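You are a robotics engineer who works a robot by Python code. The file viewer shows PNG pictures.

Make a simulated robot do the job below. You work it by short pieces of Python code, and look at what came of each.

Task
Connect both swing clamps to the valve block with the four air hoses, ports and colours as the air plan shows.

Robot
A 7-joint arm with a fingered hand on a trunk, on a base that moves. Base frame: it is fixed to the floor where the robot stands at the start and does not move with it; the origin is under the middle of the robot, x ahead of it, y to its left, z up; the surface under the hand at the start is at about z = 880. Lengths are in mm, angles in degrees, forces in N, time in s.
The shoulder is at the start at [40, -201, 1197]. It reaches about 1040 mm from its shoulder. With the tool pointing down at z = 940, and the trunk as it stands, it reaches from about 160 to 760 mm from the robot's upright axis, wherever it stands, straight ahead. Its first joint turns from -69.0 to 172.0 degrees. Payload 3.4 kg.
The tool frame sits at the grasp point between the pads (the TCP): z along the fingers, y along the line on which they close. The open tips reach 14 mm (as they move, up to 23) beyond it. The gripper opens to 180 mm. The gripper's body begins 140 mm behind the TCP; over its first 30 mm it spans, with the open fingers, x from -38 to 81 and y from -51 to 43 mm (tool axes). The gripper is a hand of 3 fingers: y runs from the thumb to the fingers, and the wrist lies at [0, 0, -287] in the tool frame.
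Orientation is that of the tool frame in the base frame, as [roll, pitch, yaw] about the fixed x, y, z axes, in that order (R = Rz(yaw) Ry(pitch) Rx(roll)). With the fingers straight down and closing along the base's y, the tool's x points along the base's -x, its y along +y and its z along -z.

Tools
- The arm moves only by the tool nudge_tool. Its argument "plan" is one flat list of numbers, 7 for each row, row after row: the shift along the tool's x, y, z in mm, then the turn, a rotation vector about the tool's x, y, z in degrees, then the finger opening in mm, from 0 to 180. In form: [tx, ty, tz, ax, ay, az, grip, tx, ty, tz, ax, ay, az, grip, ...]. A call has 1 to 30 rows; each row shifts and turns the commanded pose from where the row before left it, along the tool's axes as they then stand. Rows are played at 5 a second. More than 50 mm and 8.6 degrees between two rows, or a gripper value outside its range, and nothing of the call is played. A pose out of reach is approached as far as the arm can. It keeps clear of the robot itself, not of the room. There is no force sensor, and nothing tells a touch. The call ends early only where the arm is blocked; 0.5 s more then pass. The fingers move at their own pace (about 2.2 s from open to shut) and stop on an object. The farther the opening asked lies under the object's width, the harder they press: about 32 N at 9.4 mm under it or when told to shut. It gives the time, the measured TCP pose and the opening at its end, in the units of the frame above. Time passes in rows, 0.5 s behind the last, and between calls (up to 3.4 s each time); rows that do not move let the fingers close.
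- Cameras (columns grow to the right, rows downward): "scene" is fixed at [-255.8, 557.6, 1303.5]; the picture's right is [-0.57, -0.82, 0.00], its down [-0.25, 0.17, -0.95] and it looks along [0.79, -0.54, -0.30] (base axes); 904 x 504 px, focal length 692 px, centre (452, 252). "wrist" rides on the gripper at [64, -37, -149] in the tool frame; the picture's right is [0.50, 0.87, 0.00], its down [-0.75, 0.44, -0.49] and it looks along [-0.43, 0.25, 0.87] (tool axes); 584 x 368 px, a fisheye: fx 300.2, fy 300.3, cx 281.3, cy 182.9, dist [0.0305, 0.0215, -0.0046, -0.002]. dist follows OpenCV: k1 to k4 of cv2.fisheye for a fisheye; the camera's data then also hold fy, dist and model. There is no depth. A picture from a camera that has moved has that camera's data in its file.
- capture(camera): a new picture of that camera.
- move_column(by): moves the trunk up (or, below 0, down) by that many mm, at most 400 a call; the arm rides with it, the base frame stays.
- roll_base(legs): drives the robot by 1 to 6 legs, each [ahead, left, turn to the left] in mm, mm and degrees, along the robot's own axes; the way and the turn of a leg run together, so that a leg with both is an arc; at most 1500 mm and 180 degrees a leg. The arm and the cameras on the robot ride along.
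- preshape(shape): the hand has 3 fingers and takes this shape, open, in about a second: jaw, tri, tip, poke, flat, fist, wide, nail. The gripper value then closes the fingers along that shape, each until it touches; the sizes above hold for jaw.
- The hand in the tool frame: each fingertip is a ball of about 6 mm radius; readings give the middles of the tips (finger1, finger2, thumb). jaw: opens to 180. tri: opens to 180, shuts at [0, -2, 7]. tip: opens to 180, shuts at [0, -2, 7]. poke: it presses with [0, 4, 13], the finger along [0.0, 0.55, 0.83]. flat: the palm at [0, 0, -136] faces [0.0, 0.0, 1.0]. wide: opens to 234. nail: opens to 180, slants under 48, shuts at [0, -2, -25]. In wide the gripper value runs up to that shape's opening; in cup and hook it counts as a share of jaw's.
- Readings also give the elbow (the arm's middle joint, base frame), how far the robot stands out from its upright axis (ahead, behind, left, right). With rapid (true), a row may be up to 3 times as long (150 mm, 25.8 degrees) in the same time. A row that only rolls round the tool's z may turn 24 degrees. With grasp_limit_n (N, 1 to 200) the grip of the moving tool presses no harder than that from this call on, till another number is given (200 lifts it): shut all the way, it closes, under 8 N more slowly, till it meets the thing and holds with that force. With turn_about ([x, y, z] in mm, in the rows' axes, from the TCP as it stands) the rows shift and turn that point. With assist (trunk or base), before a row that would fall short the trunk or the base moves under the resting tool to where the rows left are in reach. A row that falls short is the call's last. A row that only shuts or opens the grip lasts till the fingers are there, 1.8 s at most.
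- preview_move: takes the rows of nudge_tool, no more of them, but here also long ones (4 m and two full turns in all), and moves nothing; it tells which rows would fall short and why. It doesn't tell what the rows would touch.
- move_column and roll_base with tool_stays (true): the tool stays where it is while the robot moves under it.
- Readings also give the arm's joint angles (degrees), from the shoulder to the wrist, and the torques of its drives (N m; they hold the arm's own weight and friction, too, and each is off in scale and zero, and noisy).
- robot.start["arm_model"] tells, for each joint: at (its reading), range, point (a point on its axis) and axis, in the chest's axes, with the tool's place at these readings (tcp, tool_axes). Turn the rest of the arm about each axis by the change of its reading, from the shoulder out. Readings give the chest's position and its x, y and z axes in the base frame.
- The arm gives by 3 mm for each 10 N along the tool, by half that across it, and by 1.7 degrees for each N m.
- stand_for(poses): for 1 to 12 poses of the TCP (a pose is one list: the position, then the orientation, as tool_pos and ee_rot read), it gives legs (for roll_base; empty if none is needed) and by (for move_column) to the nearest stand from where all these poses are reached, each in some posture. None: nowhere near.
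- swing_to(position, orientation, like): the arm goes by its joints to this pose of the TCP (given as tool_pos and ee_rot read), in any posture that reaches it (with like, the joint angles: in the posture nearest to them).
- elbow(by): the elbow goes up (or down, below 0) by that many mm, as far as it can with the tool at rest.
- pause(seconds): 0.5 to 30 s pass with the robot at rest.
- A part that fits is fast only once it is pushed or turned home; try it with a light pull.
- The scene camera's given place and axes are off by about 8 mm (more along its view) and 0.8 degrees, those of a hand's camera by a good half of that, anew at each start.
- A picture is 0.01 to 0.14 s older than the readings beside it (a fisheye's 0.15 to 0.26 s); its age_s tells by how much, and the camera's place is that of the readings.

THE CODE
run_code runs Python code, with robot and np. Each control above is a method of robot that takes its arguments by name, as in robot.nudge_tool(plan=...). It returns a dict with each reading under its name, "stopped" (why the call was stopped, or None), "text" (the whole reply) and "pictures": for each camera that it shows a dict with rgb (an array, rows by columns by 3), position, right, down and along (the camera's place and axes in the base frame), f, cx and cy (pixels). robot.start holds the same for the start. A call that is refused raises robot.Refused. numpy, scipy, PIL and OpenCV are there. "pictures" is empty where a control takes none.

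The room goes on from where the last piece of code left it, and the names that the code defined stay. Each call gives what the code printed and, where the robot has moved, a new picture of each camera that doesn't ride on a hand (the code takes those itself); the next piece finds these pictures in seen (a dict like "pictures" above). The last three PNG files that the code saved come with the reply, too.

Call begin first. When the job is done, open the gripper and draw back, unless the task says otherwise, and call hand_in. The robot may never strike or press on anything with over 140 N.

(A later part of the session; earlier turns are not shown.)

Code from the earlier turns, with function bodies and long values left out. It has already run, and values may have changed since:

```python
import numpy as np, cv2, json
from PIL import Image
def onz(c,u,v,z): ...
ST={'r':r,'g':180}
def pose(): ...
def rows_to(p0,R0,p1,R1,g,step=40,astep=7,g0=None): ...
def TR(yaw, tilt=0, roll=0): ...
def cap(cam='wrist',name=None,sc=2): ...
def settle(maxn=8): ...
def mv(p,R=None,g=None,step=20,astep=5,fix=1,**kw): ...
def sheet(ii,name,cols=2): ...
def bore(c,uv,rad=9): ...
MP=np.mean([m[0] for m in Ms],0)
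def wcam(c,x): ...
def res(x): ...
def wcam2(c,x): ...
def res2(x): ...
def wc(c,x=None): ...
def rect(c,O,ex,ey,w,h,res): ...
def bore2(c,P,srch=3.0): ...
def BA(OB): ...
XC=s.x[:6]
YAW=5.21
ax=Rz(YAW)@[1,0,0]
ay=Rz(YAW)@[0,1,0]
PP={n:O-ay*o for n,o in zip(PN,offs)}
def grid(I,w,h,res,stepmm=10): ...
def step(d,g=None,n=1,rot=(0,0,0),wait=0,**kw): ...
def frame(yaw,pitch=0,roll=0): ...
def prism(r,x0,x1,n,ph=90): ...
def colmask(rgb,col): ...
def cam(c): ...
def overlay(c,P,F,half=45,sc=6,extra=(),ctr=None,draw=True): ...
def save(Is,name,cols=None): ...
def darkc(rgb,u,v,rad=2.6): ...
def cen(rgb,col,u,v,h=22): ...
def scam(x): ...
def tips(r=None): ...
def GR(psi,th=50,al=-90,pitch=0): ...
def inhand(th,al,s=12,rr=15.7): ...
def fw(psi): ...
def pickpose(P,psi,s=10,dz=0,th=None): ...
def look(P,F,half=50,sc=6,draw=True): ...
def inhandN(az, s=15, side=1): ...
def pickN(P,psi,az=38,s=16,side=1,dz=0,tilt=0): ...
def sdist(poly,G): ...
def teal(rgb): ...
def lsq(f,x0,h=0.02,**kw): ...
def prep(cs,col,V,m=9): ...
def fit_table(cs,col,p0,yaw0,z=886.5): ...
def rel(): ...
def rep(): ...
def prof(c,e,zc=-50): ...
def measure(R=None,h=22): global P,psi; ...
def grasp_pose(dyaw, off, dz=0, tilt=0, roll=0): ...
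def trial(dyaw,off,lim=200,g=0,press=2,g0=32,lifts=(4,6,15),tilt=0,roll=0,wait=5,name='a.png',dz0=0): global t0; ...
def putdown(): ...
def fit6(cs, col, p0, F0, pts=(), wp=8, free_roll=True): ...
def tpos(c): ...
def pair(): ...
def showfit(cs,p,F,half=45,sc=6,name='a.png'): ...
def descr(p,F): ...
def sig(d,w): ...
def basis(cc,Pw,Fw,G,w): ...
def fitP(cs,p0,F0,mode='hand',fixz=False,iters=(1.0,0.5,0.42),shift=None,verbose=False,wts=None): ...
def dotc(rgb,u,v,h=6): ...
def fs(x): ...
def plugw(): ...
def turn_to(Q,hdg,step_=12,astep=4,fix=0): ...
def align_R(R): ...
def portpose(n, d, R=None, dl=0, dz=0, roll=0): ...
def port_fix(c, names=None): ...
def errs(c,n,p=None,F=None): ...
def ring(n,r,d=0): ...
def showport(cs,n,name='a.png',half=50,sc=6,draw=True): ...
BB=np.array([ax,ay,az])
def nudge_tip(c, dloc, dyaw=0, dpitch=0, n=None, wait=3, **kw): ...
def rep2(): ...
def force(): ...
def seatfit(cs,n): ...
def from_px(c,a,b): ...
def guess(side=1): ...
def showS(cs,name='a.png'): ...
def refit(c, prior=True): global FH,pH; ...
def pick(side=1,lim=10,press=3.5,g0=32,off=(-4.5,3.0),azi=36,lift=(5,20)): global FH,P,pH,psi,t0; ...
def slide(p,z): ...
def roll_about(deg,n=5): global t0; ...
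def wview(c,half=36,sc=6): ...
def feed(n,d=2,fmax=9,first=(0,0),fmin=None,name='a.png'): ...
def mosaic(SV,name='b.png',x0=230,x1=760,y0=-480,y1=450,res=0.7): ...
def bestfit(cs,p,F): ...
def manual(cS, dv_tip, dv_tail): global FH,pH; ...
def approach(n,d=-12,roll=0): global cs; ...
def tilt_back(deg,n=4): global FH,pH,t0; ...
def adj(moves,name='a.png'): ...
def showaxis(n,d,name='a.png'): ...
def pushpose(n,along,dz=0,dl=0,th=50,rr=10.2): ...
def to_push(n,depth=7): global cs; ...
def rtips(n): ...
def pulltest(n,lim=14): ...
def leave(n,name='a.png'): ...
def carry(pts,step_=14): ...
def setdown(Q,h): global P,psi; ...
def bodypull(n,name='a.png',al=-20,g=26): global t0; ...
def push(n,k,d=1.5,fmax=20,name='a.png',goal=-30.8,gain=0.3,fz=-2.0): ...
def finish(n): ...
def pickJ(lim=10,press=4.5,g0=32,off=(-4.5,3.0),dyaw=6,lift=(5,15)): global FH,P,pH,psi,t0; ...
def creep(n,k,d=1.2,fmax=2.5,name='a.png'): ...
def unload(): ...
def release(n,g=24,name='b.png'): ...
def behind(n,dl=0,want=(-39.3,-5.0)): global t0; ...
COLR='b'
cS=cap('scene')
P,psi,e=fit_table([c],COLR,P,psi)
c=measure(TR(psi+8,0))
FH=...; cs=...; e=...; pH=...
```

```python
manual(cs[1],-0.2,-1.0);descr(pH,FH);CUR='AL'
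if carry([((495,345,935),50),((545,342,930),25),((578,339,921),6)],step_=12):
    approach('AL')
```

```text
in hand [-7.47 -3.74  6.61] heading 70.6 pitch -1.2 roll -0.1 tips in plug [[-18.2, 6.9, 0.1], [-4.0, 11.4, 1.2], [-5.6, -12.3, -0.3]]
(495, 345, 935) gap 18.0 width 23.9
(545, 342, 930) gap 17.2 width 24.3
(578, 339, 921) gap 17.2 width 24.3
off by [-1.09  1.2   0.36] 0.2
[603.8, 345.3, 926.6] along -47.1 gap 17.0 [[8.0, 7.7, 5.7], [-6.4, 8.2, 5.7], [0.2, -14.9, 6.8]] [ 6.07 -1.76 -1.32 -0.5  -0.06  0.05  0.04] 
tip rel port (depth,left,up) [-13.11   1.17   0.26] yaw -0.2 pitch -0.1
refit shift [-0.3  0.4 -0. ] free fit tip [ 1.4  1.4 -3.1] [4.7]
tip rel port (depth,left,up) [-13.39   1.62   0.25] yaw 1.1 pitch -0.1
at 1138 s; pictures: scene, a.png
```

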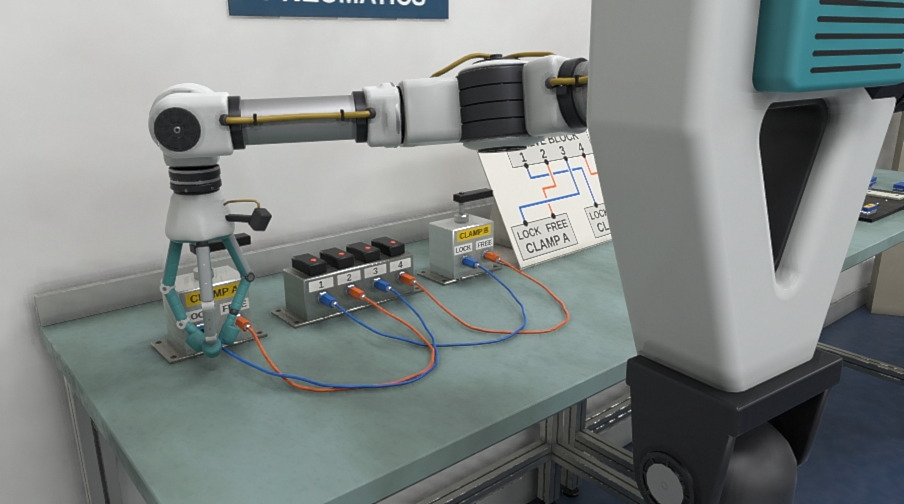

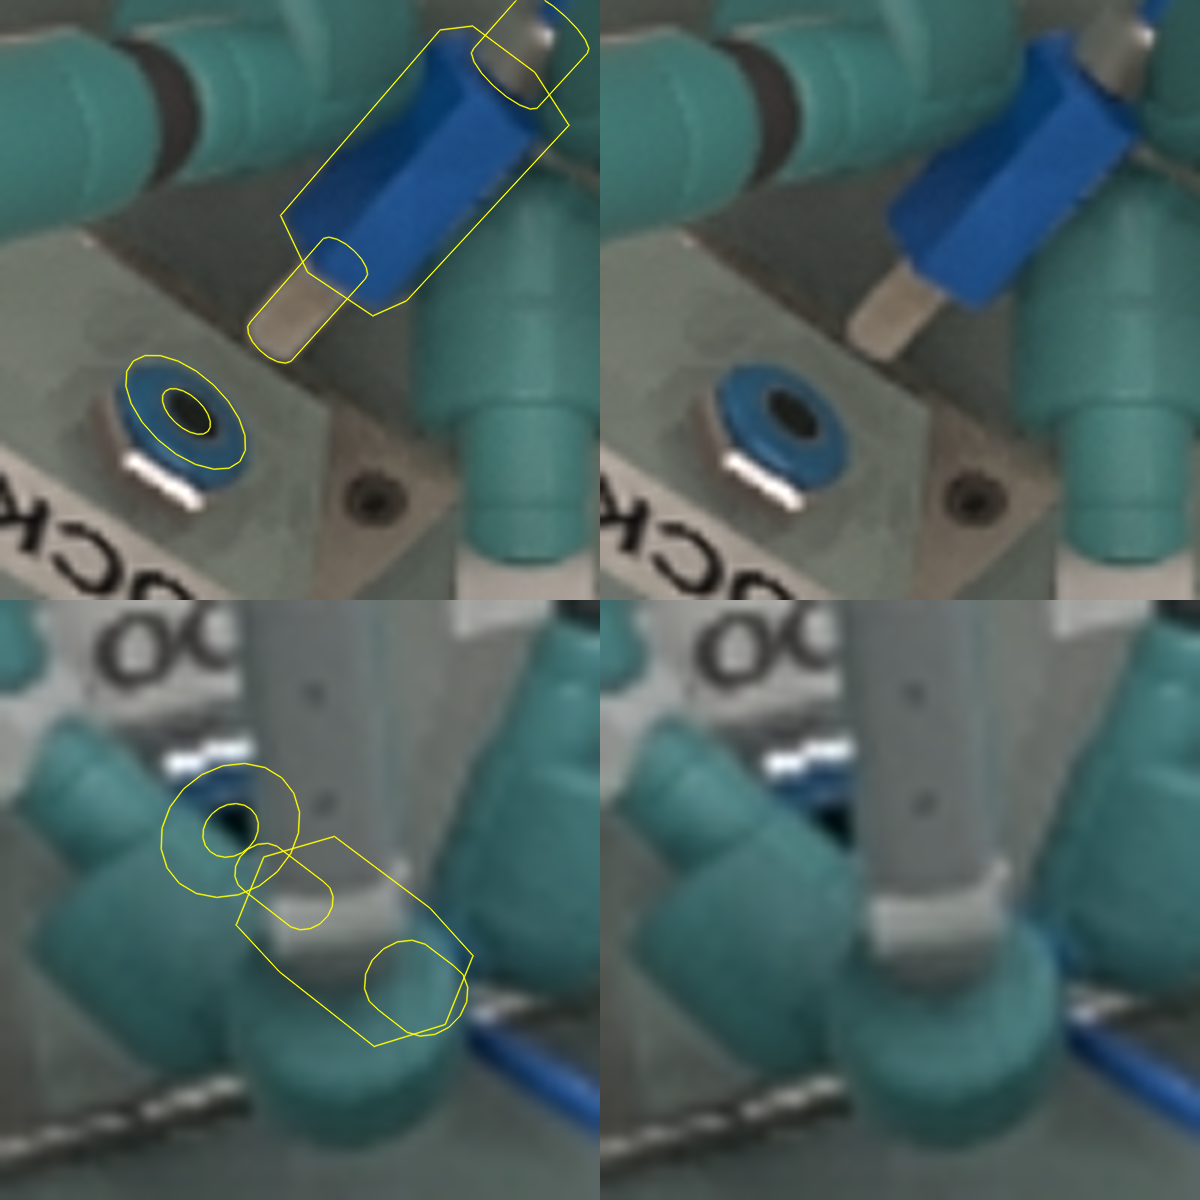

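```python
nudge_tip(cs[0],(9,-1.0,0.8),-0.8,wait=5);t0=np.array(ST['r']['joint torques']);rep2()
creep('AL',8,d=1.3,fmax=3.0)
```

```text
[612.5, 345.3, 927.3] along -38.4 gap 17.0 [[8.0, 7.7, 5.7], [-6.4, 8.2, 5.7], [0.2, -14.9, 6.8]] [0. 0. 0. 0. 0. 0. 0.] 
F [0.1 0.2 0.6] tip rel port (depth,left,up) [-2.3   0.95  0.96] yaw 0.7 pitch 0.2
F [-0.2 -0.3  0.5] tip rel port (depth,left,up) [-1.55 -0.6   0.48] yaw 0.6 pitch 0.3
F [-0.7 -0.3  1.4] tip rel port (depth,left,up) [-0.22 -0.37  1.23] yaw 0.6 pitch 0.3
F [ 1.1  0.6 -0.5] tip rel port (depth,left,up) [0.6  0.83 1.56] yaw 0.7 pitch 0.2
F [2.3 0.1 0.5] tip rel port (depth,left,up) [2.37 0.26 1.93] yaw 0.7 pitch 0.1
F [3.6 0.7 0.6] tip rel port (depth,left,up) [2.37 0.68 2.07] yaw 0.7 pitch 0.0
at 1145 s; pictures: scene, a.png
```

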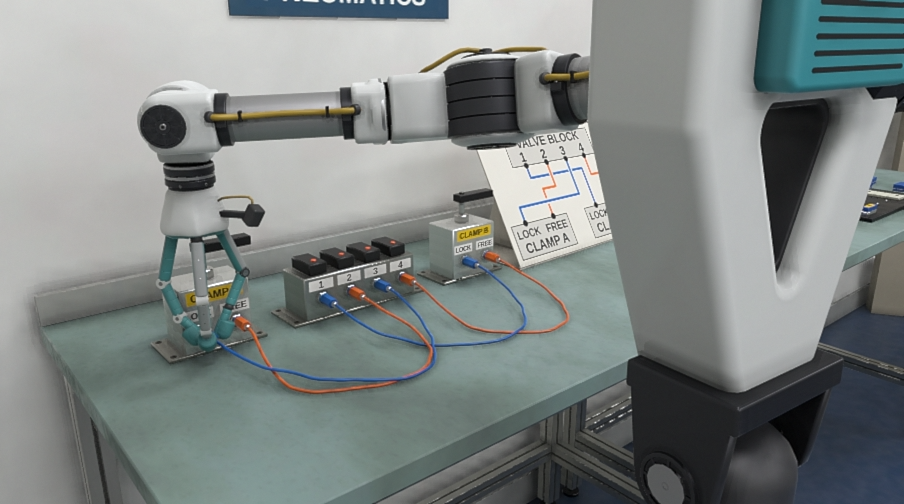

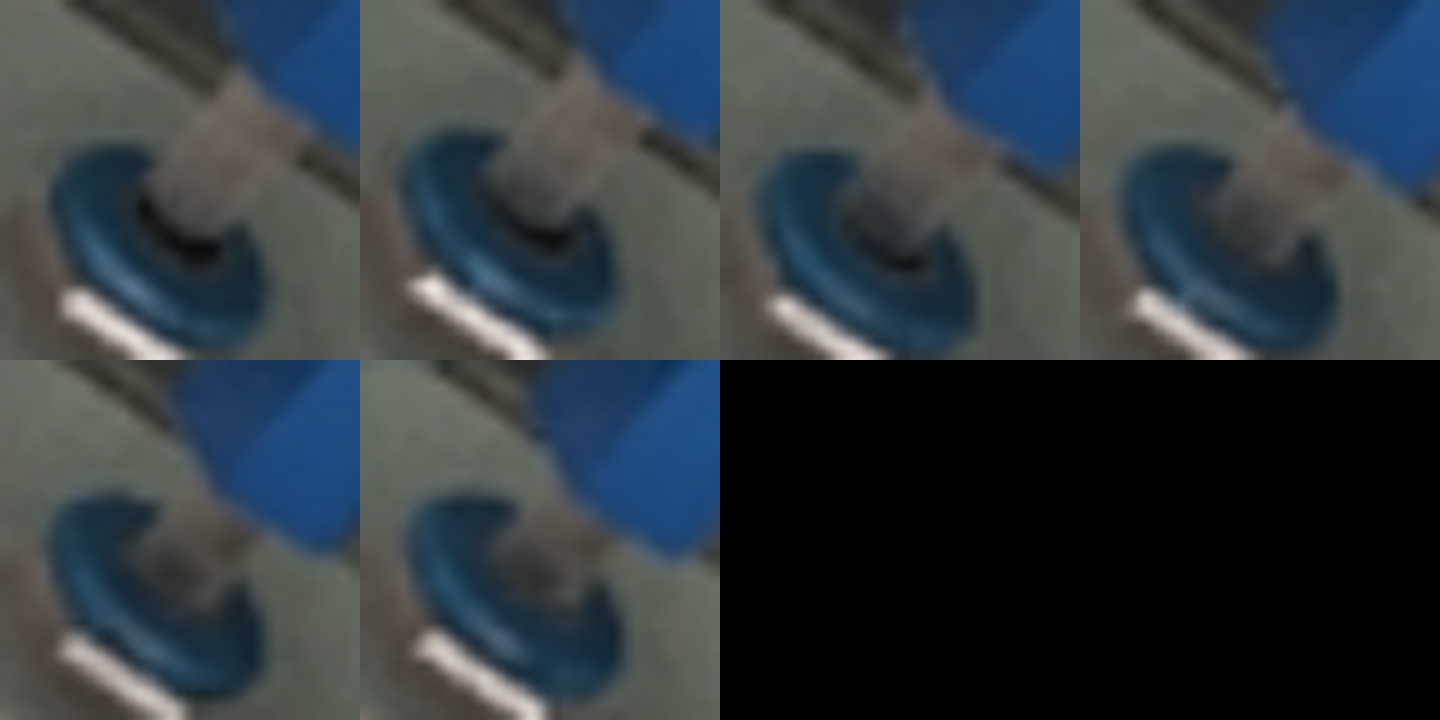

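```python
feed(5,d=1.7,fmax=6.8,first=(-0.2,-0.8))
c=cap();errs(c,'AL')
```

```text
along -27.8 F [ 3.2  0.6 -0.2] gap 17.3 [[8.3, 6.0, 5.1], [-4.4, 7.2, 5.3], [0.2, -14.9, 6.8]] 
along -27.2 F [3.5 1.2 0.1] gap 17.3 [[8.3, 6.0, 5.1], [-4.4, 7.2, 5.3], [0.2, -14.9, 6.8]] 
along -26.8 F [ 4.2  0.5 -0.1] gap 17.3 [[8.3, 6.0, 5.1], [-4.4, 7.2, 5.3], [0.2, -14.9, 6.8]] 
along -26.4 F [ 5.7  1.  -0.6] gap 17.3 [[8.3, 6.0, 5.1], [-4.4, 7.2, 5.3], [0.2, -14.9, 6.8]] 
along -25.5 F [ 7.   1.6 -0.1] gap 17.3 [[8.3, 6.0, 5.1], [-4.4, 7.2, 5.3], [0.2, -14.9, 6.8]] 
tip rel port (depth,left,up) [7.67 1.35 1.2 ] yaw 0.6 pitch -0.0
at 1148 s; pictures: scene, a.png
```

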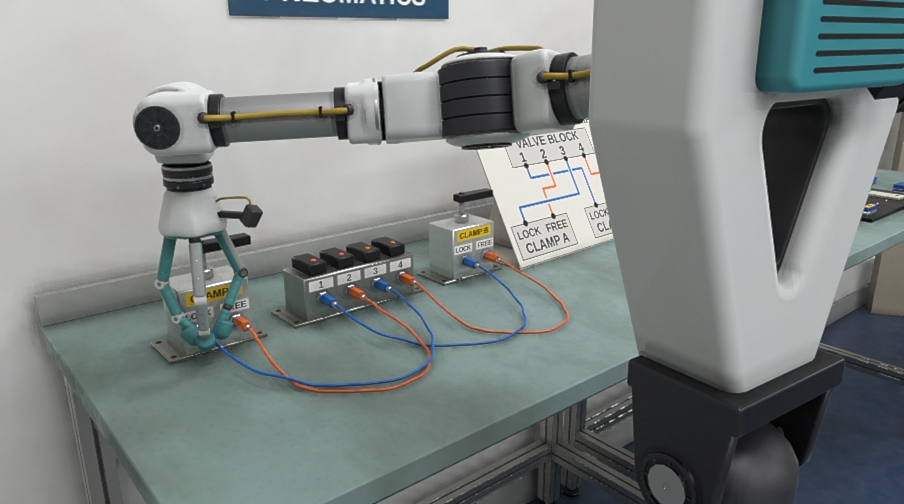

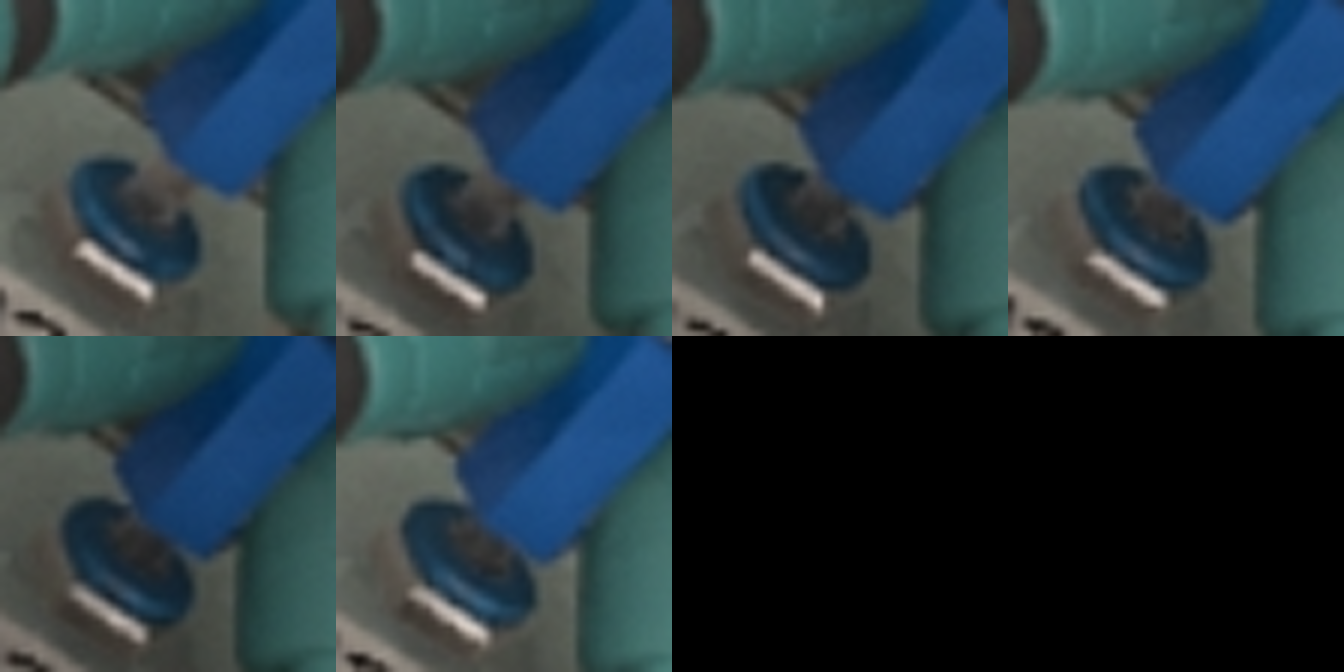

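```python
adj([(1.0,-0.7,0)],name='c.png')
unload();release('AL',26)
to_push('AL',7)
```

```text
(1.0, -0.7, 0) along -25.0 F [7.9 1.  0. ] gap 17.1 [[9.1, 6.3, 5.9], [-4.4, 7.2, 5.3], [0.2, -14.9, 6.8]] 
unload [ 5.5  0.7 -1.4]
unload [ 3.3 -0.4  0. ]
unload [-1.9 -1.3 -0.4]
unload [ 2.2 -0.5 -0.8]
[623.9, 345.0, 927.5] along -27.1 gap 24.2 [[10.3, 8.5, 6.0], [-10.0, 9.2, 5.0], [0.3, -16.4, 7.2]] [-0.5  -0.44  0.11 -0.43 -0.05 -0.32 -0.03] 
open [-0.6 -0.8  0.4]
off by [ 0.77 -1.58 -0.89] 0.2
off by [-0.84  1.92  2.01] 0.3
[606.8, 343.9, 946.2] along -44.2 gap 20.8 [[14.4, 8.8, 7.7], [-14.8, 9.2, 7.8], [0.0, -17.1, 8.0]] [-5.2  -0.72  2.31  1.02 -0.23 -0.19  0.  ] 
[68.3, 0.5, -101.6, 95.2, 16.1, -86.9, 39.1]
at 1166 s; pictures: scene, c.png, b.png, a.png
```

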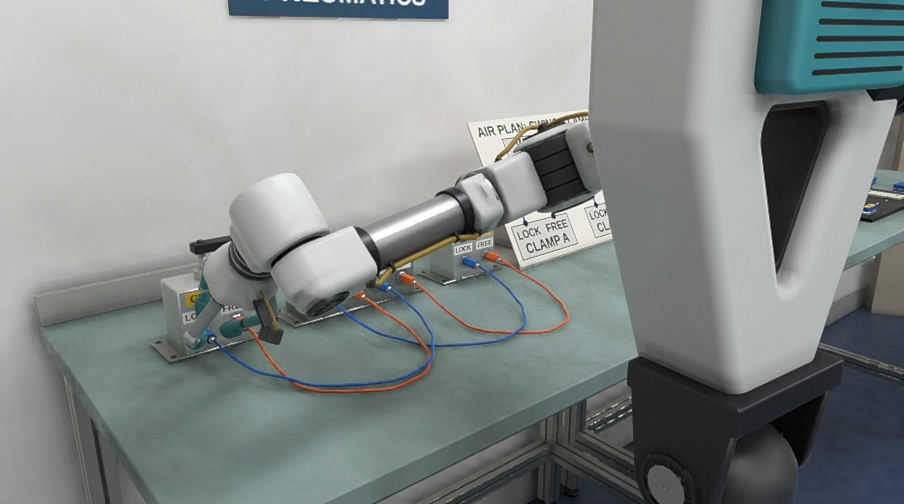

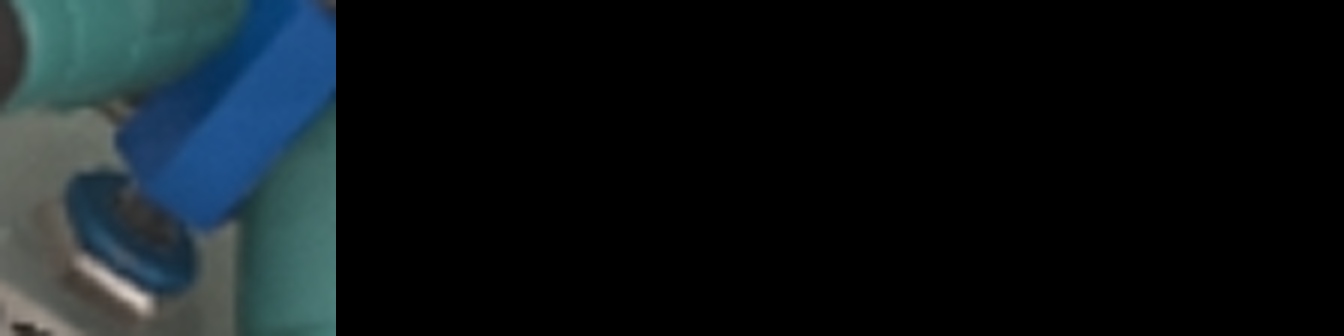

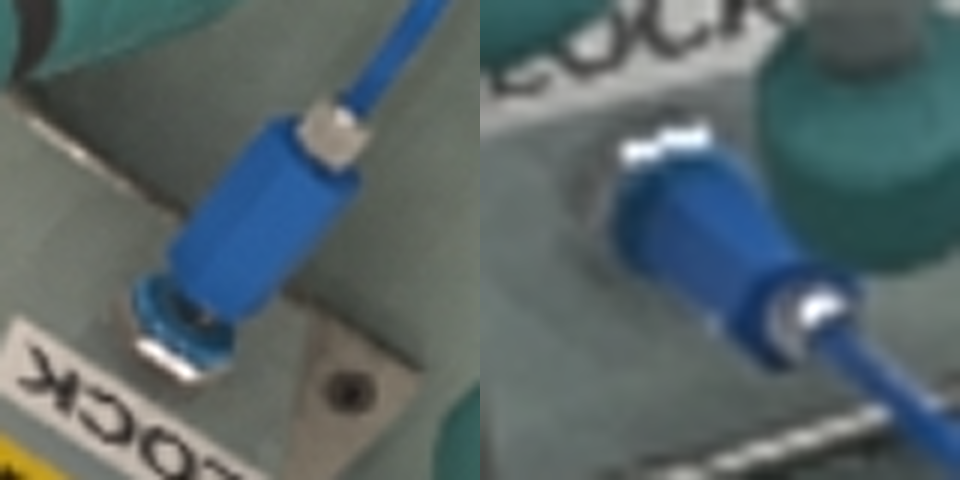

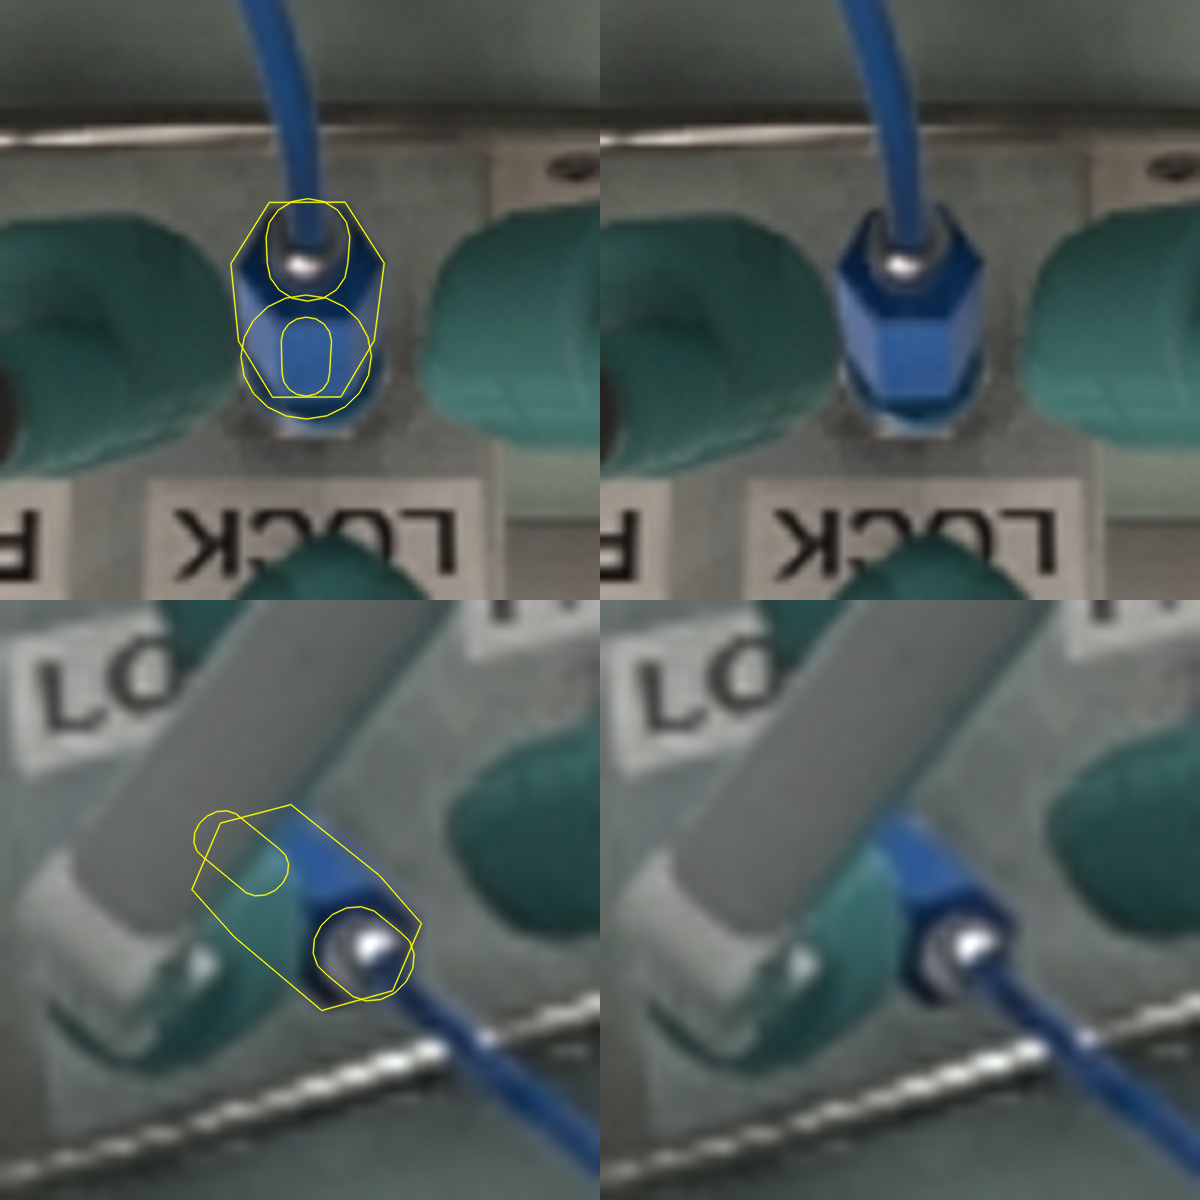

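```python
n='AL';behind(n,0.2)
push(n,14,d=1.7,fmax=22,fz=-1.0)
```

```text
[[-37.9, 12.8, -5.8], [-21.4, -1.5, 13.7], [-37.9, -16.8, -6.4]]
[[-39.8, 14.7, -5.3], [-23.4, 0.4, 14.2], [-39.9, -14.9, -5.9]]
[-2.5 -0.3 -1.6] [[-38.8, 9.2, -1.0], [-28.8, -0.2, 10.9], [-40.3, -8.4, -3.0]]
F [-0.6 -0.1 -2.3] [[-39.0, 7.2, -1.2], [-29.6, 0.4, 9.9], [-39.7, -8.0, -2.5]] 
F [ 1.7  0.2 -2.2] [[-36.7, 7.0, -0.4], [-27.7, 1.1, 10.6], [-37.4, -8.3, -1.7]] 
F [ 3.4  0.2 -3.4] [[-37.0, 8.5, 0.8], [-29.2, 2.1, 11.5], [-37.4, -6.7, 1.8]] 
F [ 7.5  0.3 -3. ] [[-35.6, 7.7, 2.1], [-29.2, 2.6, 11.9], [-35.8, -7.0, 1.8]] 
F [ 9.4  0.4 -3.1] [[-33.9, 7.0, 0.5], [-27.4, 0.3, 10.4], [-34.0, -7.8, 0.2]] 
F [11.9  0.3 -2.9] [[-33.4, 7.1, 0.6], [-26.9, 0.4, 10.5], [-33.5, -7.6, 0.3]] 
F [14.3  0.5 -3.4] [[-34.0, 8.7, 1.8], [-26.4, 1.2, 12.5], [-33.0, -6.9, 2.3]] 
F [15.6  0.3 -3.5] [[-33.4, 9.5, 2.3], [-27.1, 2.7, 11.6], [-34.3, -6.6, 3.4]] 
F [16.4  0.4 -3.4] [[-33.0, 9.7, 2.4], [-26.7, 2.9, 11.7], [-33.9, -6.4, 3.5]] 
F [13.5 -0.4 -2.4] [[-29.2, 8.3, 2.2], [-21.6, 1.9, 11.1], [-30.1, -7.9, 3.3]]
at 1178 s; pictures: scene, b.png, a.png
```

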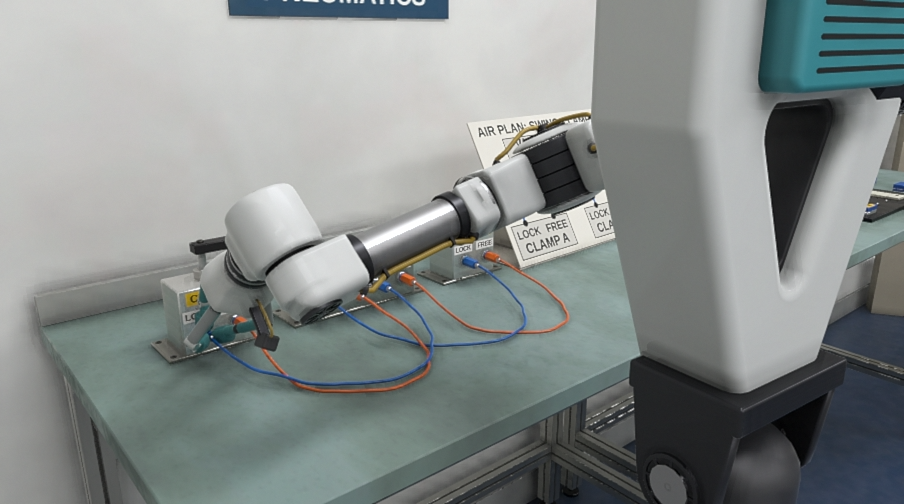

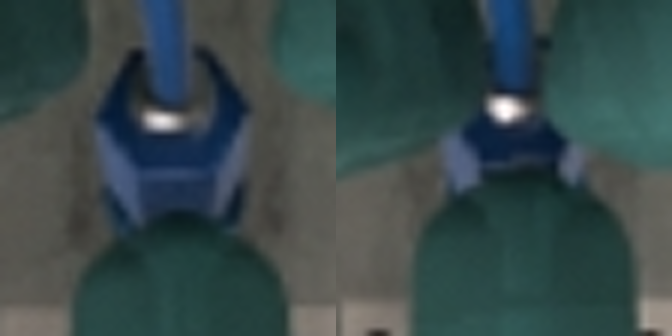

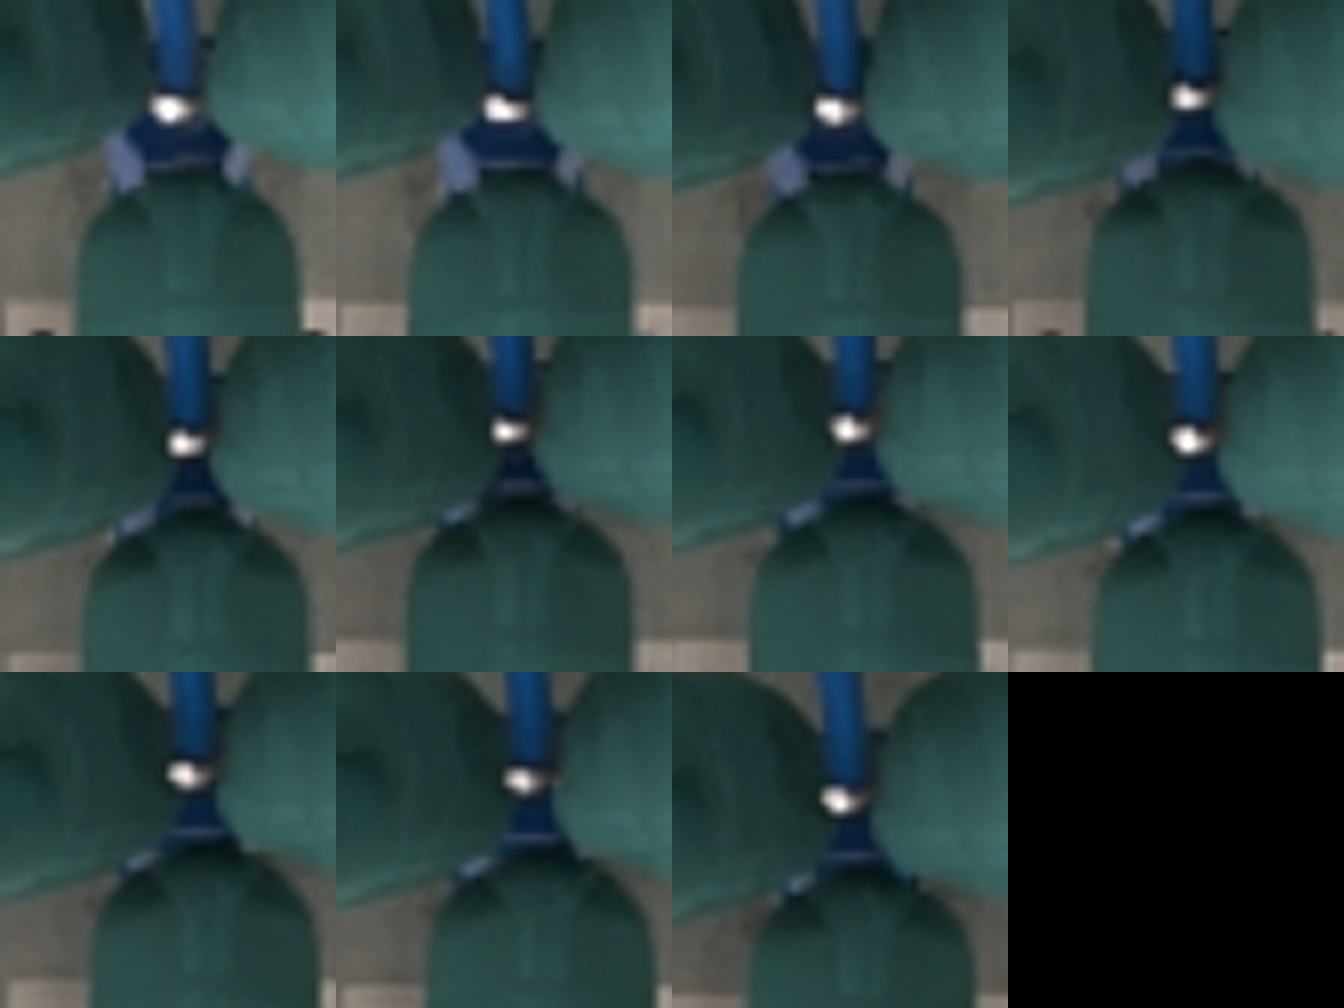

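```python
finish('AL')
bodypull('AL','b.png',al=-21)
leave('AL')
```

```text
[15.6 -0.6 -2.9] [[-29.3, 8.7, 1.5], [-21.4, 1.9, 11.2], [-29.9, -7.9, 3.5]]
[16.8 -0.  -4.2] [[-29.0, 9.0, 1.5], [-21.2, 2.2, 11.1], [-29.7, -7.6, 3.3]]
[ 9.8 -0.2 -1.4] [[-28.7, 9.0, 2.7], [-21.6, 2.1, 11.0], [-30.1, -7.7, 3.2]]
[ 4.4 -1.  -1. ] [[-29.2, 9.8, 2.8], [-21.2, 2.5, 12.4], [-29.1, -6.5, 4.2]]
[ 1.9 -2.1  0.1] [[-30.5, 9.5, 4.2], [-23.9, 1.4, 12.8], [-29.3, -6.7, 4.8]]
[ 1.   0.8 -0.6] [[-32.5, 15.8, -2.2], [-13.8, -1.8, 19.1], [-31.5, -18.4, -1.5]]
[[-21.0, 16.8, -1.6], [-3.7, -0.1, 18.6], [-21.6, -16.5, -2.1]]
grip [-1.8  0.2 -4.4] [[-20.3, 10.0, 3.4], [-16.6, -1.1, 13.3], [-20.7, -9.1, 5.6]] 12.7
pull [-4.   0.1 -3.5] [[-20.5, 9.8, 3.5], [-17.2, -0.8, 12.8], [-20.9, -9.3, 5.7]]
pull [-9.2 -1.  -2.2] [[-19.2, 10.7, 4.6], [-17.8, 0.1, 12.0], [-21.9, -7.0, 5.8]]
open [-1.   0.   0.4] [[-25.9, 15.9, -2.4], [-8.0, -0.9, 22.1], [-27.7, -18.3, -0.8]]
at 1198 s; pictures: scene, b.png, a.png
```

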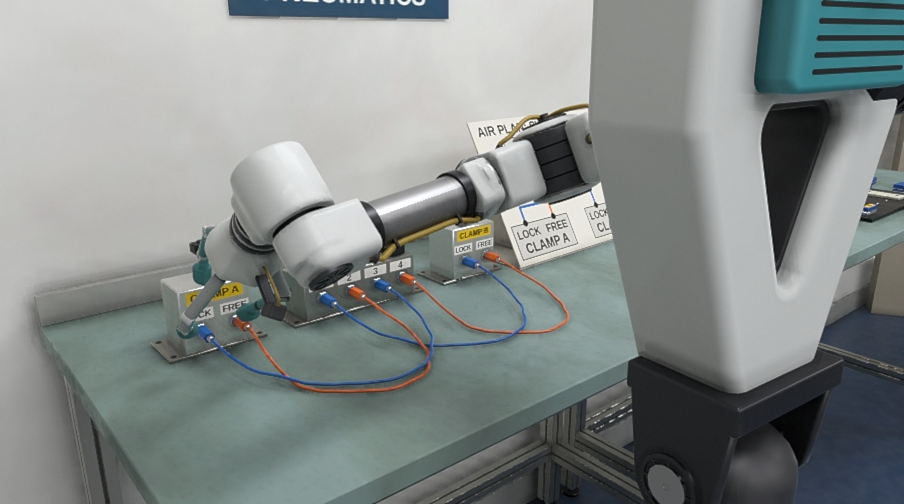

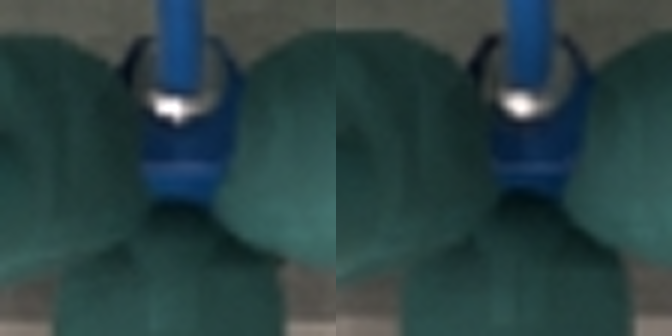

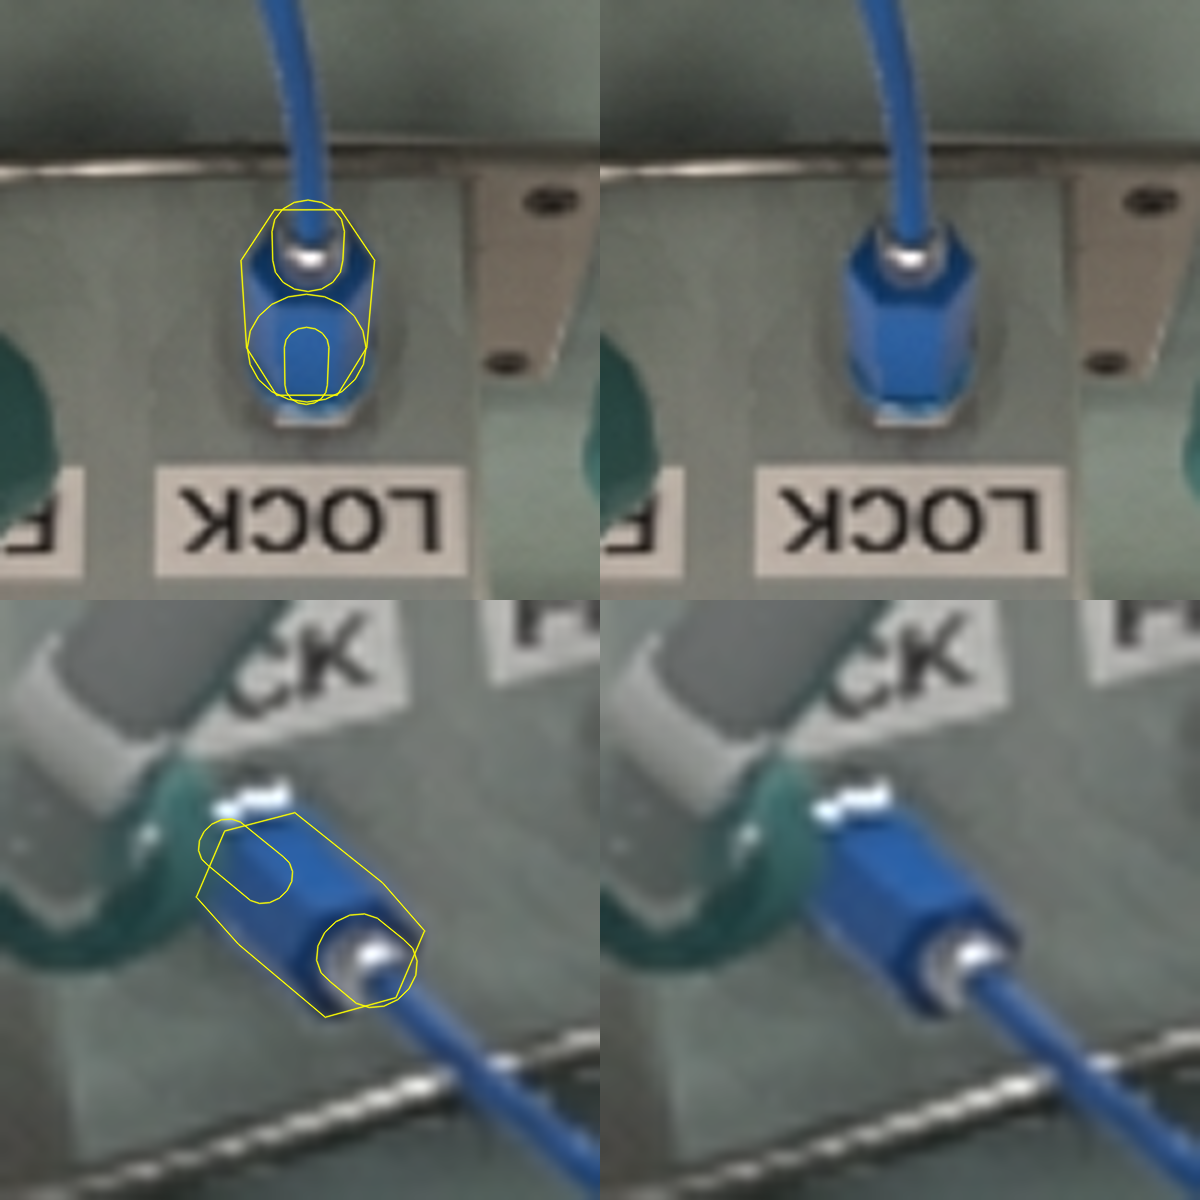

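```python
step(BB.T@[-50,0,40],n=4)
mv((530,300,1010),TR(70,0),g=40,fix=0)
A=[];CK=[]
for grp in (('AL','AF'),('1','2'),('3','4'),('BL','BF')):
    m=np.mean([PP[k] for k in grp],0)-ax*92;m[2]=965
    mv(m,TR(140+YAW,0),g=40,fix=0);settle();c=cap();CK.append(c)
    for k in grp:
        I=rect(cam(c),PP[k]-ax*12,-ay,-ax,44,70,0.125);I=np.ascontiguousarray(I)
        for a_ in (0,-26): v=int((35-12-a_)/.125);cv2.line(I,(0,v),(40,v),(255,255,0),1);cv2.line(I,(310,v),(352,v),(255,255,0),1)
        cv2.putText(I,k,(5,25),0,.9,(255,255,0),2);A.append(I)
save(A,'a.png',4)
```

```text
off by [0.66 0.12 1.7 ] 0.0
off by [ 0.98 -0.39 -4.5 ] 0.0
off by [-14.48 160.22  -1.7 ] 0.1
at 1223 s; pictures: scene, a.png
```

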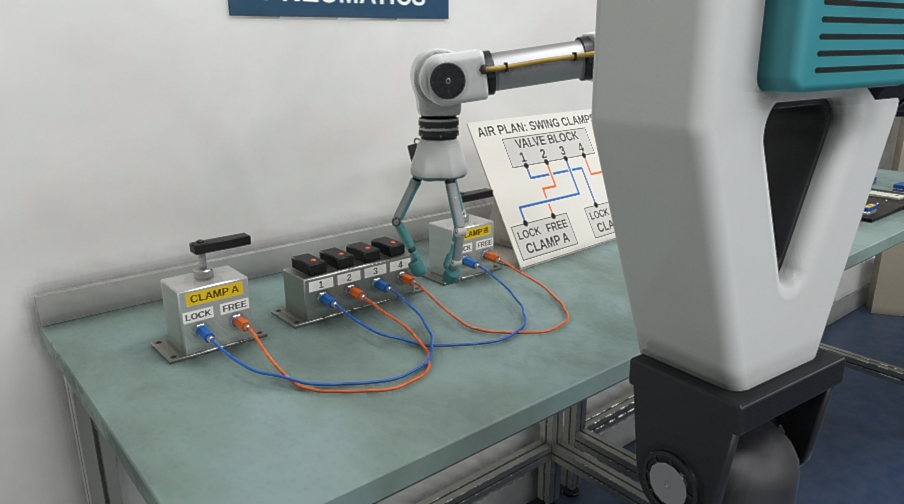

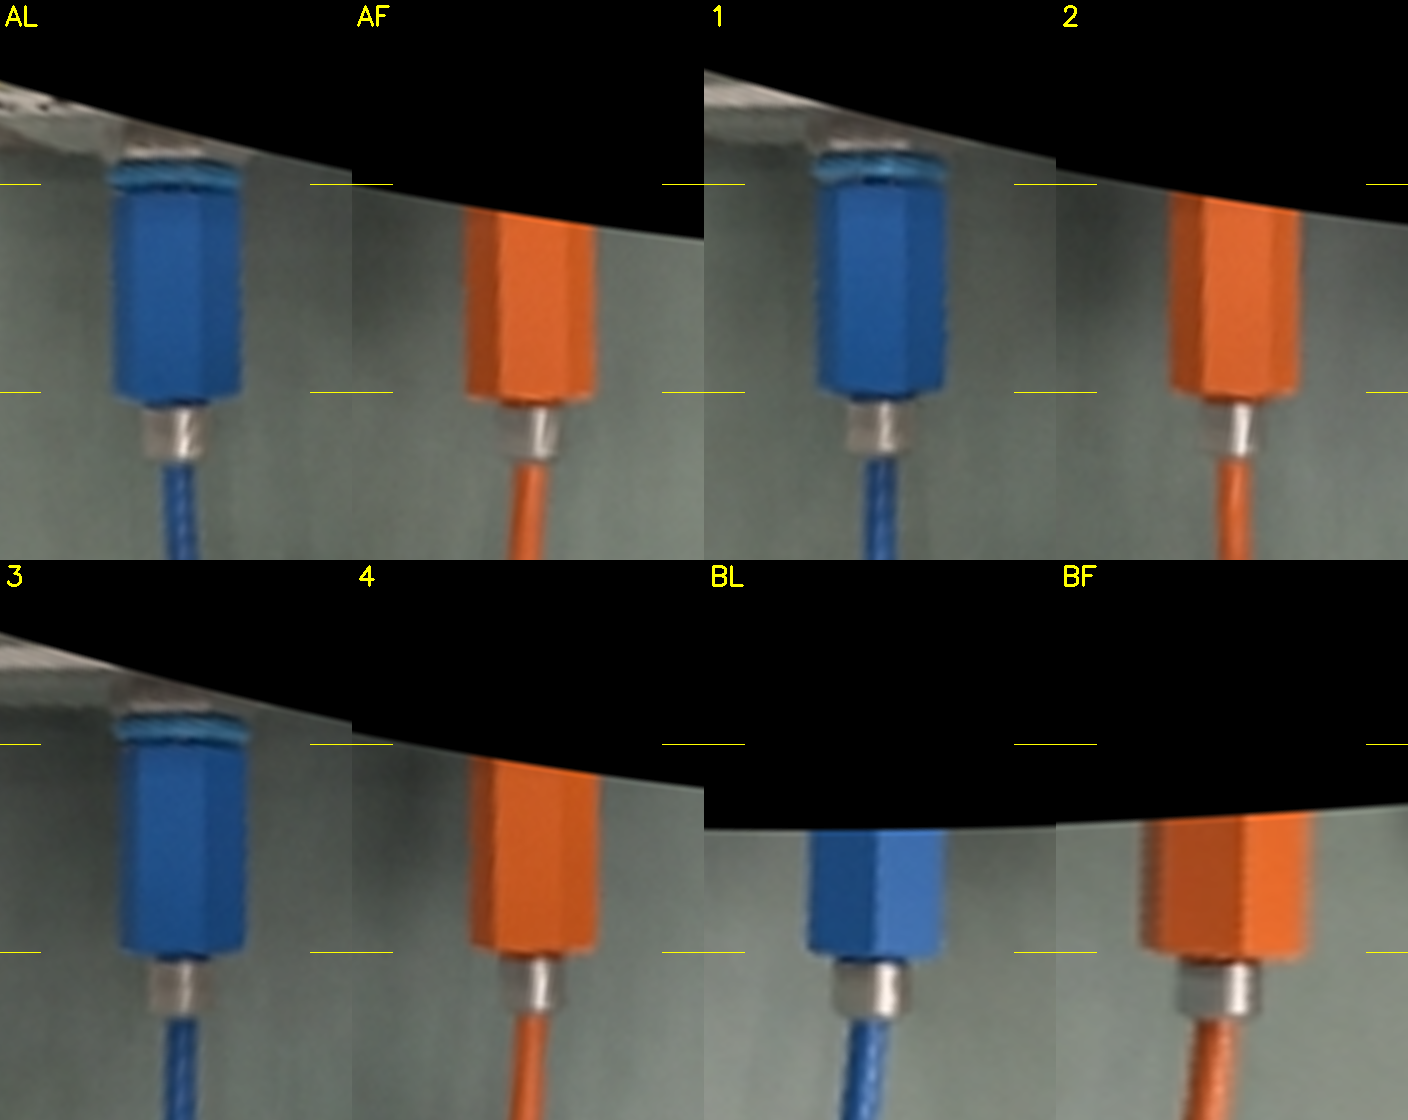

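```python
print(ST['r']['joint angles'],ST['r']['tool_pos'],ST['r']['elbow'] if 'elbow' in ST['r'] else '')
p0,R0=pose();print(robot.preview_move(plan=[float(x) for row in rows_to(p0,R0,p0-ay*160,R0,40,20,5) for x in row])['text'])
mv((520,20,1040),TR(60,0),g=40,fix=0)
mv((470,-200,1100),GR(-25,55,30),g=150,fix=0);settle()
c=cap();Image.fromarray(np.ascontiguousarray(c['rgb'][::-1,::-1])).resize((1460,920),Image.BICUBIC).save('a.png')
```

```text
[91.3, 36.7, -98.1, 100.2, 88.8, -82.4, -171.6] [590.9, -6.1, 963.3] [341.3, -274.2, 1304.5]
would fall short: row 1, 2, 3, 4, 5, 6, 7, 8, 9 (row 1: joint 7 at its end (1 is at the shoulder); short by 15.0 mm and 0.0 degrees; another posture of the arm reaches the last pose; with assist the robot looks for a place from which the rows are in reach)
fingertips at the last pose, as now bent (base frame): [[617.0, -189.0, 956.0], [580.0, -164.0, 956.0], [620.0, -144.0, 956.0]]
off by [-0.3 -0.3  1.6] 0.2
off by [ 29.7 122.9 -32. ] 68.4
at 1233 s; pictures: scene, a.png
```

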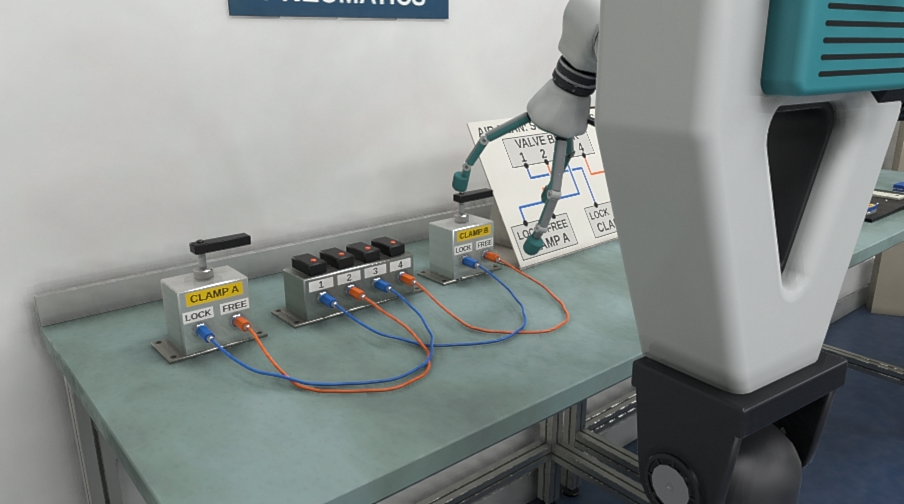

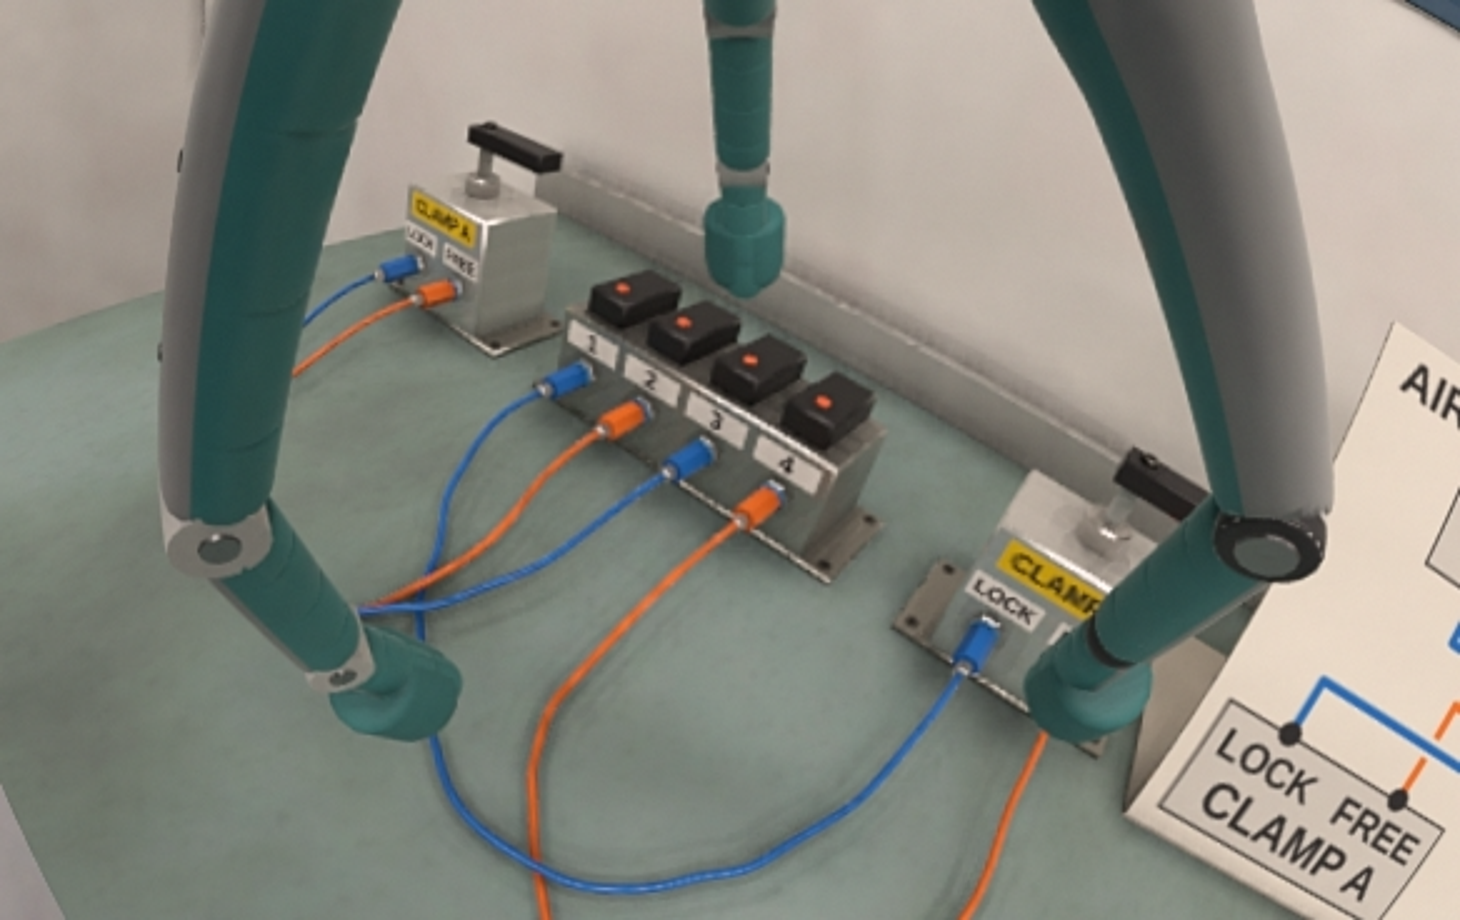

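```python
print(ST['r']['joint angles'],ST['r']['tool_pos'])
p0,R0=pose()
def pv(p,R): print(robot.preview_move(plan=[float(x) for row in rows_to(p0,R0,np.array(p,float),R,150,20,5) for x in row])['text'][:330],'\n')
pv((470,-200,1100),GR(-25,55,30))
pv((470,-220,1090),TR(-30,-10))
pv((500,-230,1080),TR(-45,20))
```

```text
[95.0, 68.3, -96.0, 143.9, 62.9, -77.4, -23.4] [499.7, -77.2, 1068.0]
would fall short: row 2, 3, 4, 5, 6, 7, 8, 9, 10, 12 (row 2: joint 4, 6 at its end (1 is at the shoulder); short by 10.0 mm and 5.0 degrees; the last pose is in reach with the trunk moved by 50.0 mm; with assist the robot looks for a place from which the rows are in reach)
fingertips at the last pose, as now bent (base frame): [ 

every row is in reach
fingertips at the last pose, as now bent (base frame): [[428.0, -151.0, 1092.0], [547.0, -220.0, 1067.0], [427.0, -291.0, 1080.0]] 

every row is in reach
fingertips at the last pose, as now bent (base frame): [[483.0, -158.0, 1046.0], [576.0, -251.0, 1094.0], [443.0, -291.0, 1070.0]]
at 1233 s; pictures: scene
```

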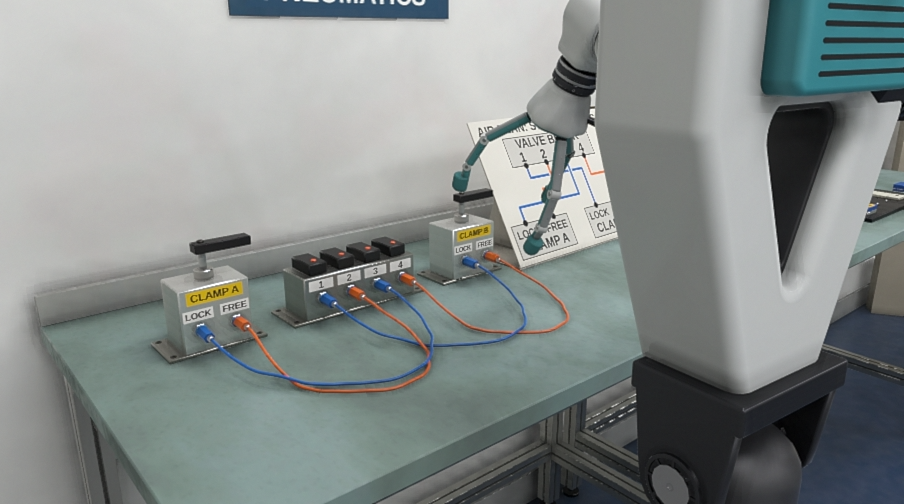

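```python
mv((500,-230,1080),TR(-45,20),g=170,fix=0);settle()
c=cap();Image.fromarray(np.ascontiguousarray(c['rgb'][::-1,::-1])).resize((1460,920),Image.BICUBIC).save('a.png')
mv((470,-220,1110),TR(-30,-10),g=170,fix=0);settle()
cS=cap('scene');Image.fromarray(cS['rgb'][110:410,140:620]).resize((1440,900),Image.BICUBIC).save('b.png');print(ST['r']['finger_gap'],ST['r']['tool_pos'])
```

```text
off by [-2.1 -2.  -0.9] 0.3
off by [-0.6  0.2 -1.5] 0.3
171.8 [469.3, -219.8, 1108.6]
at 1242 s; pictures: scene, a.png, b.png
```

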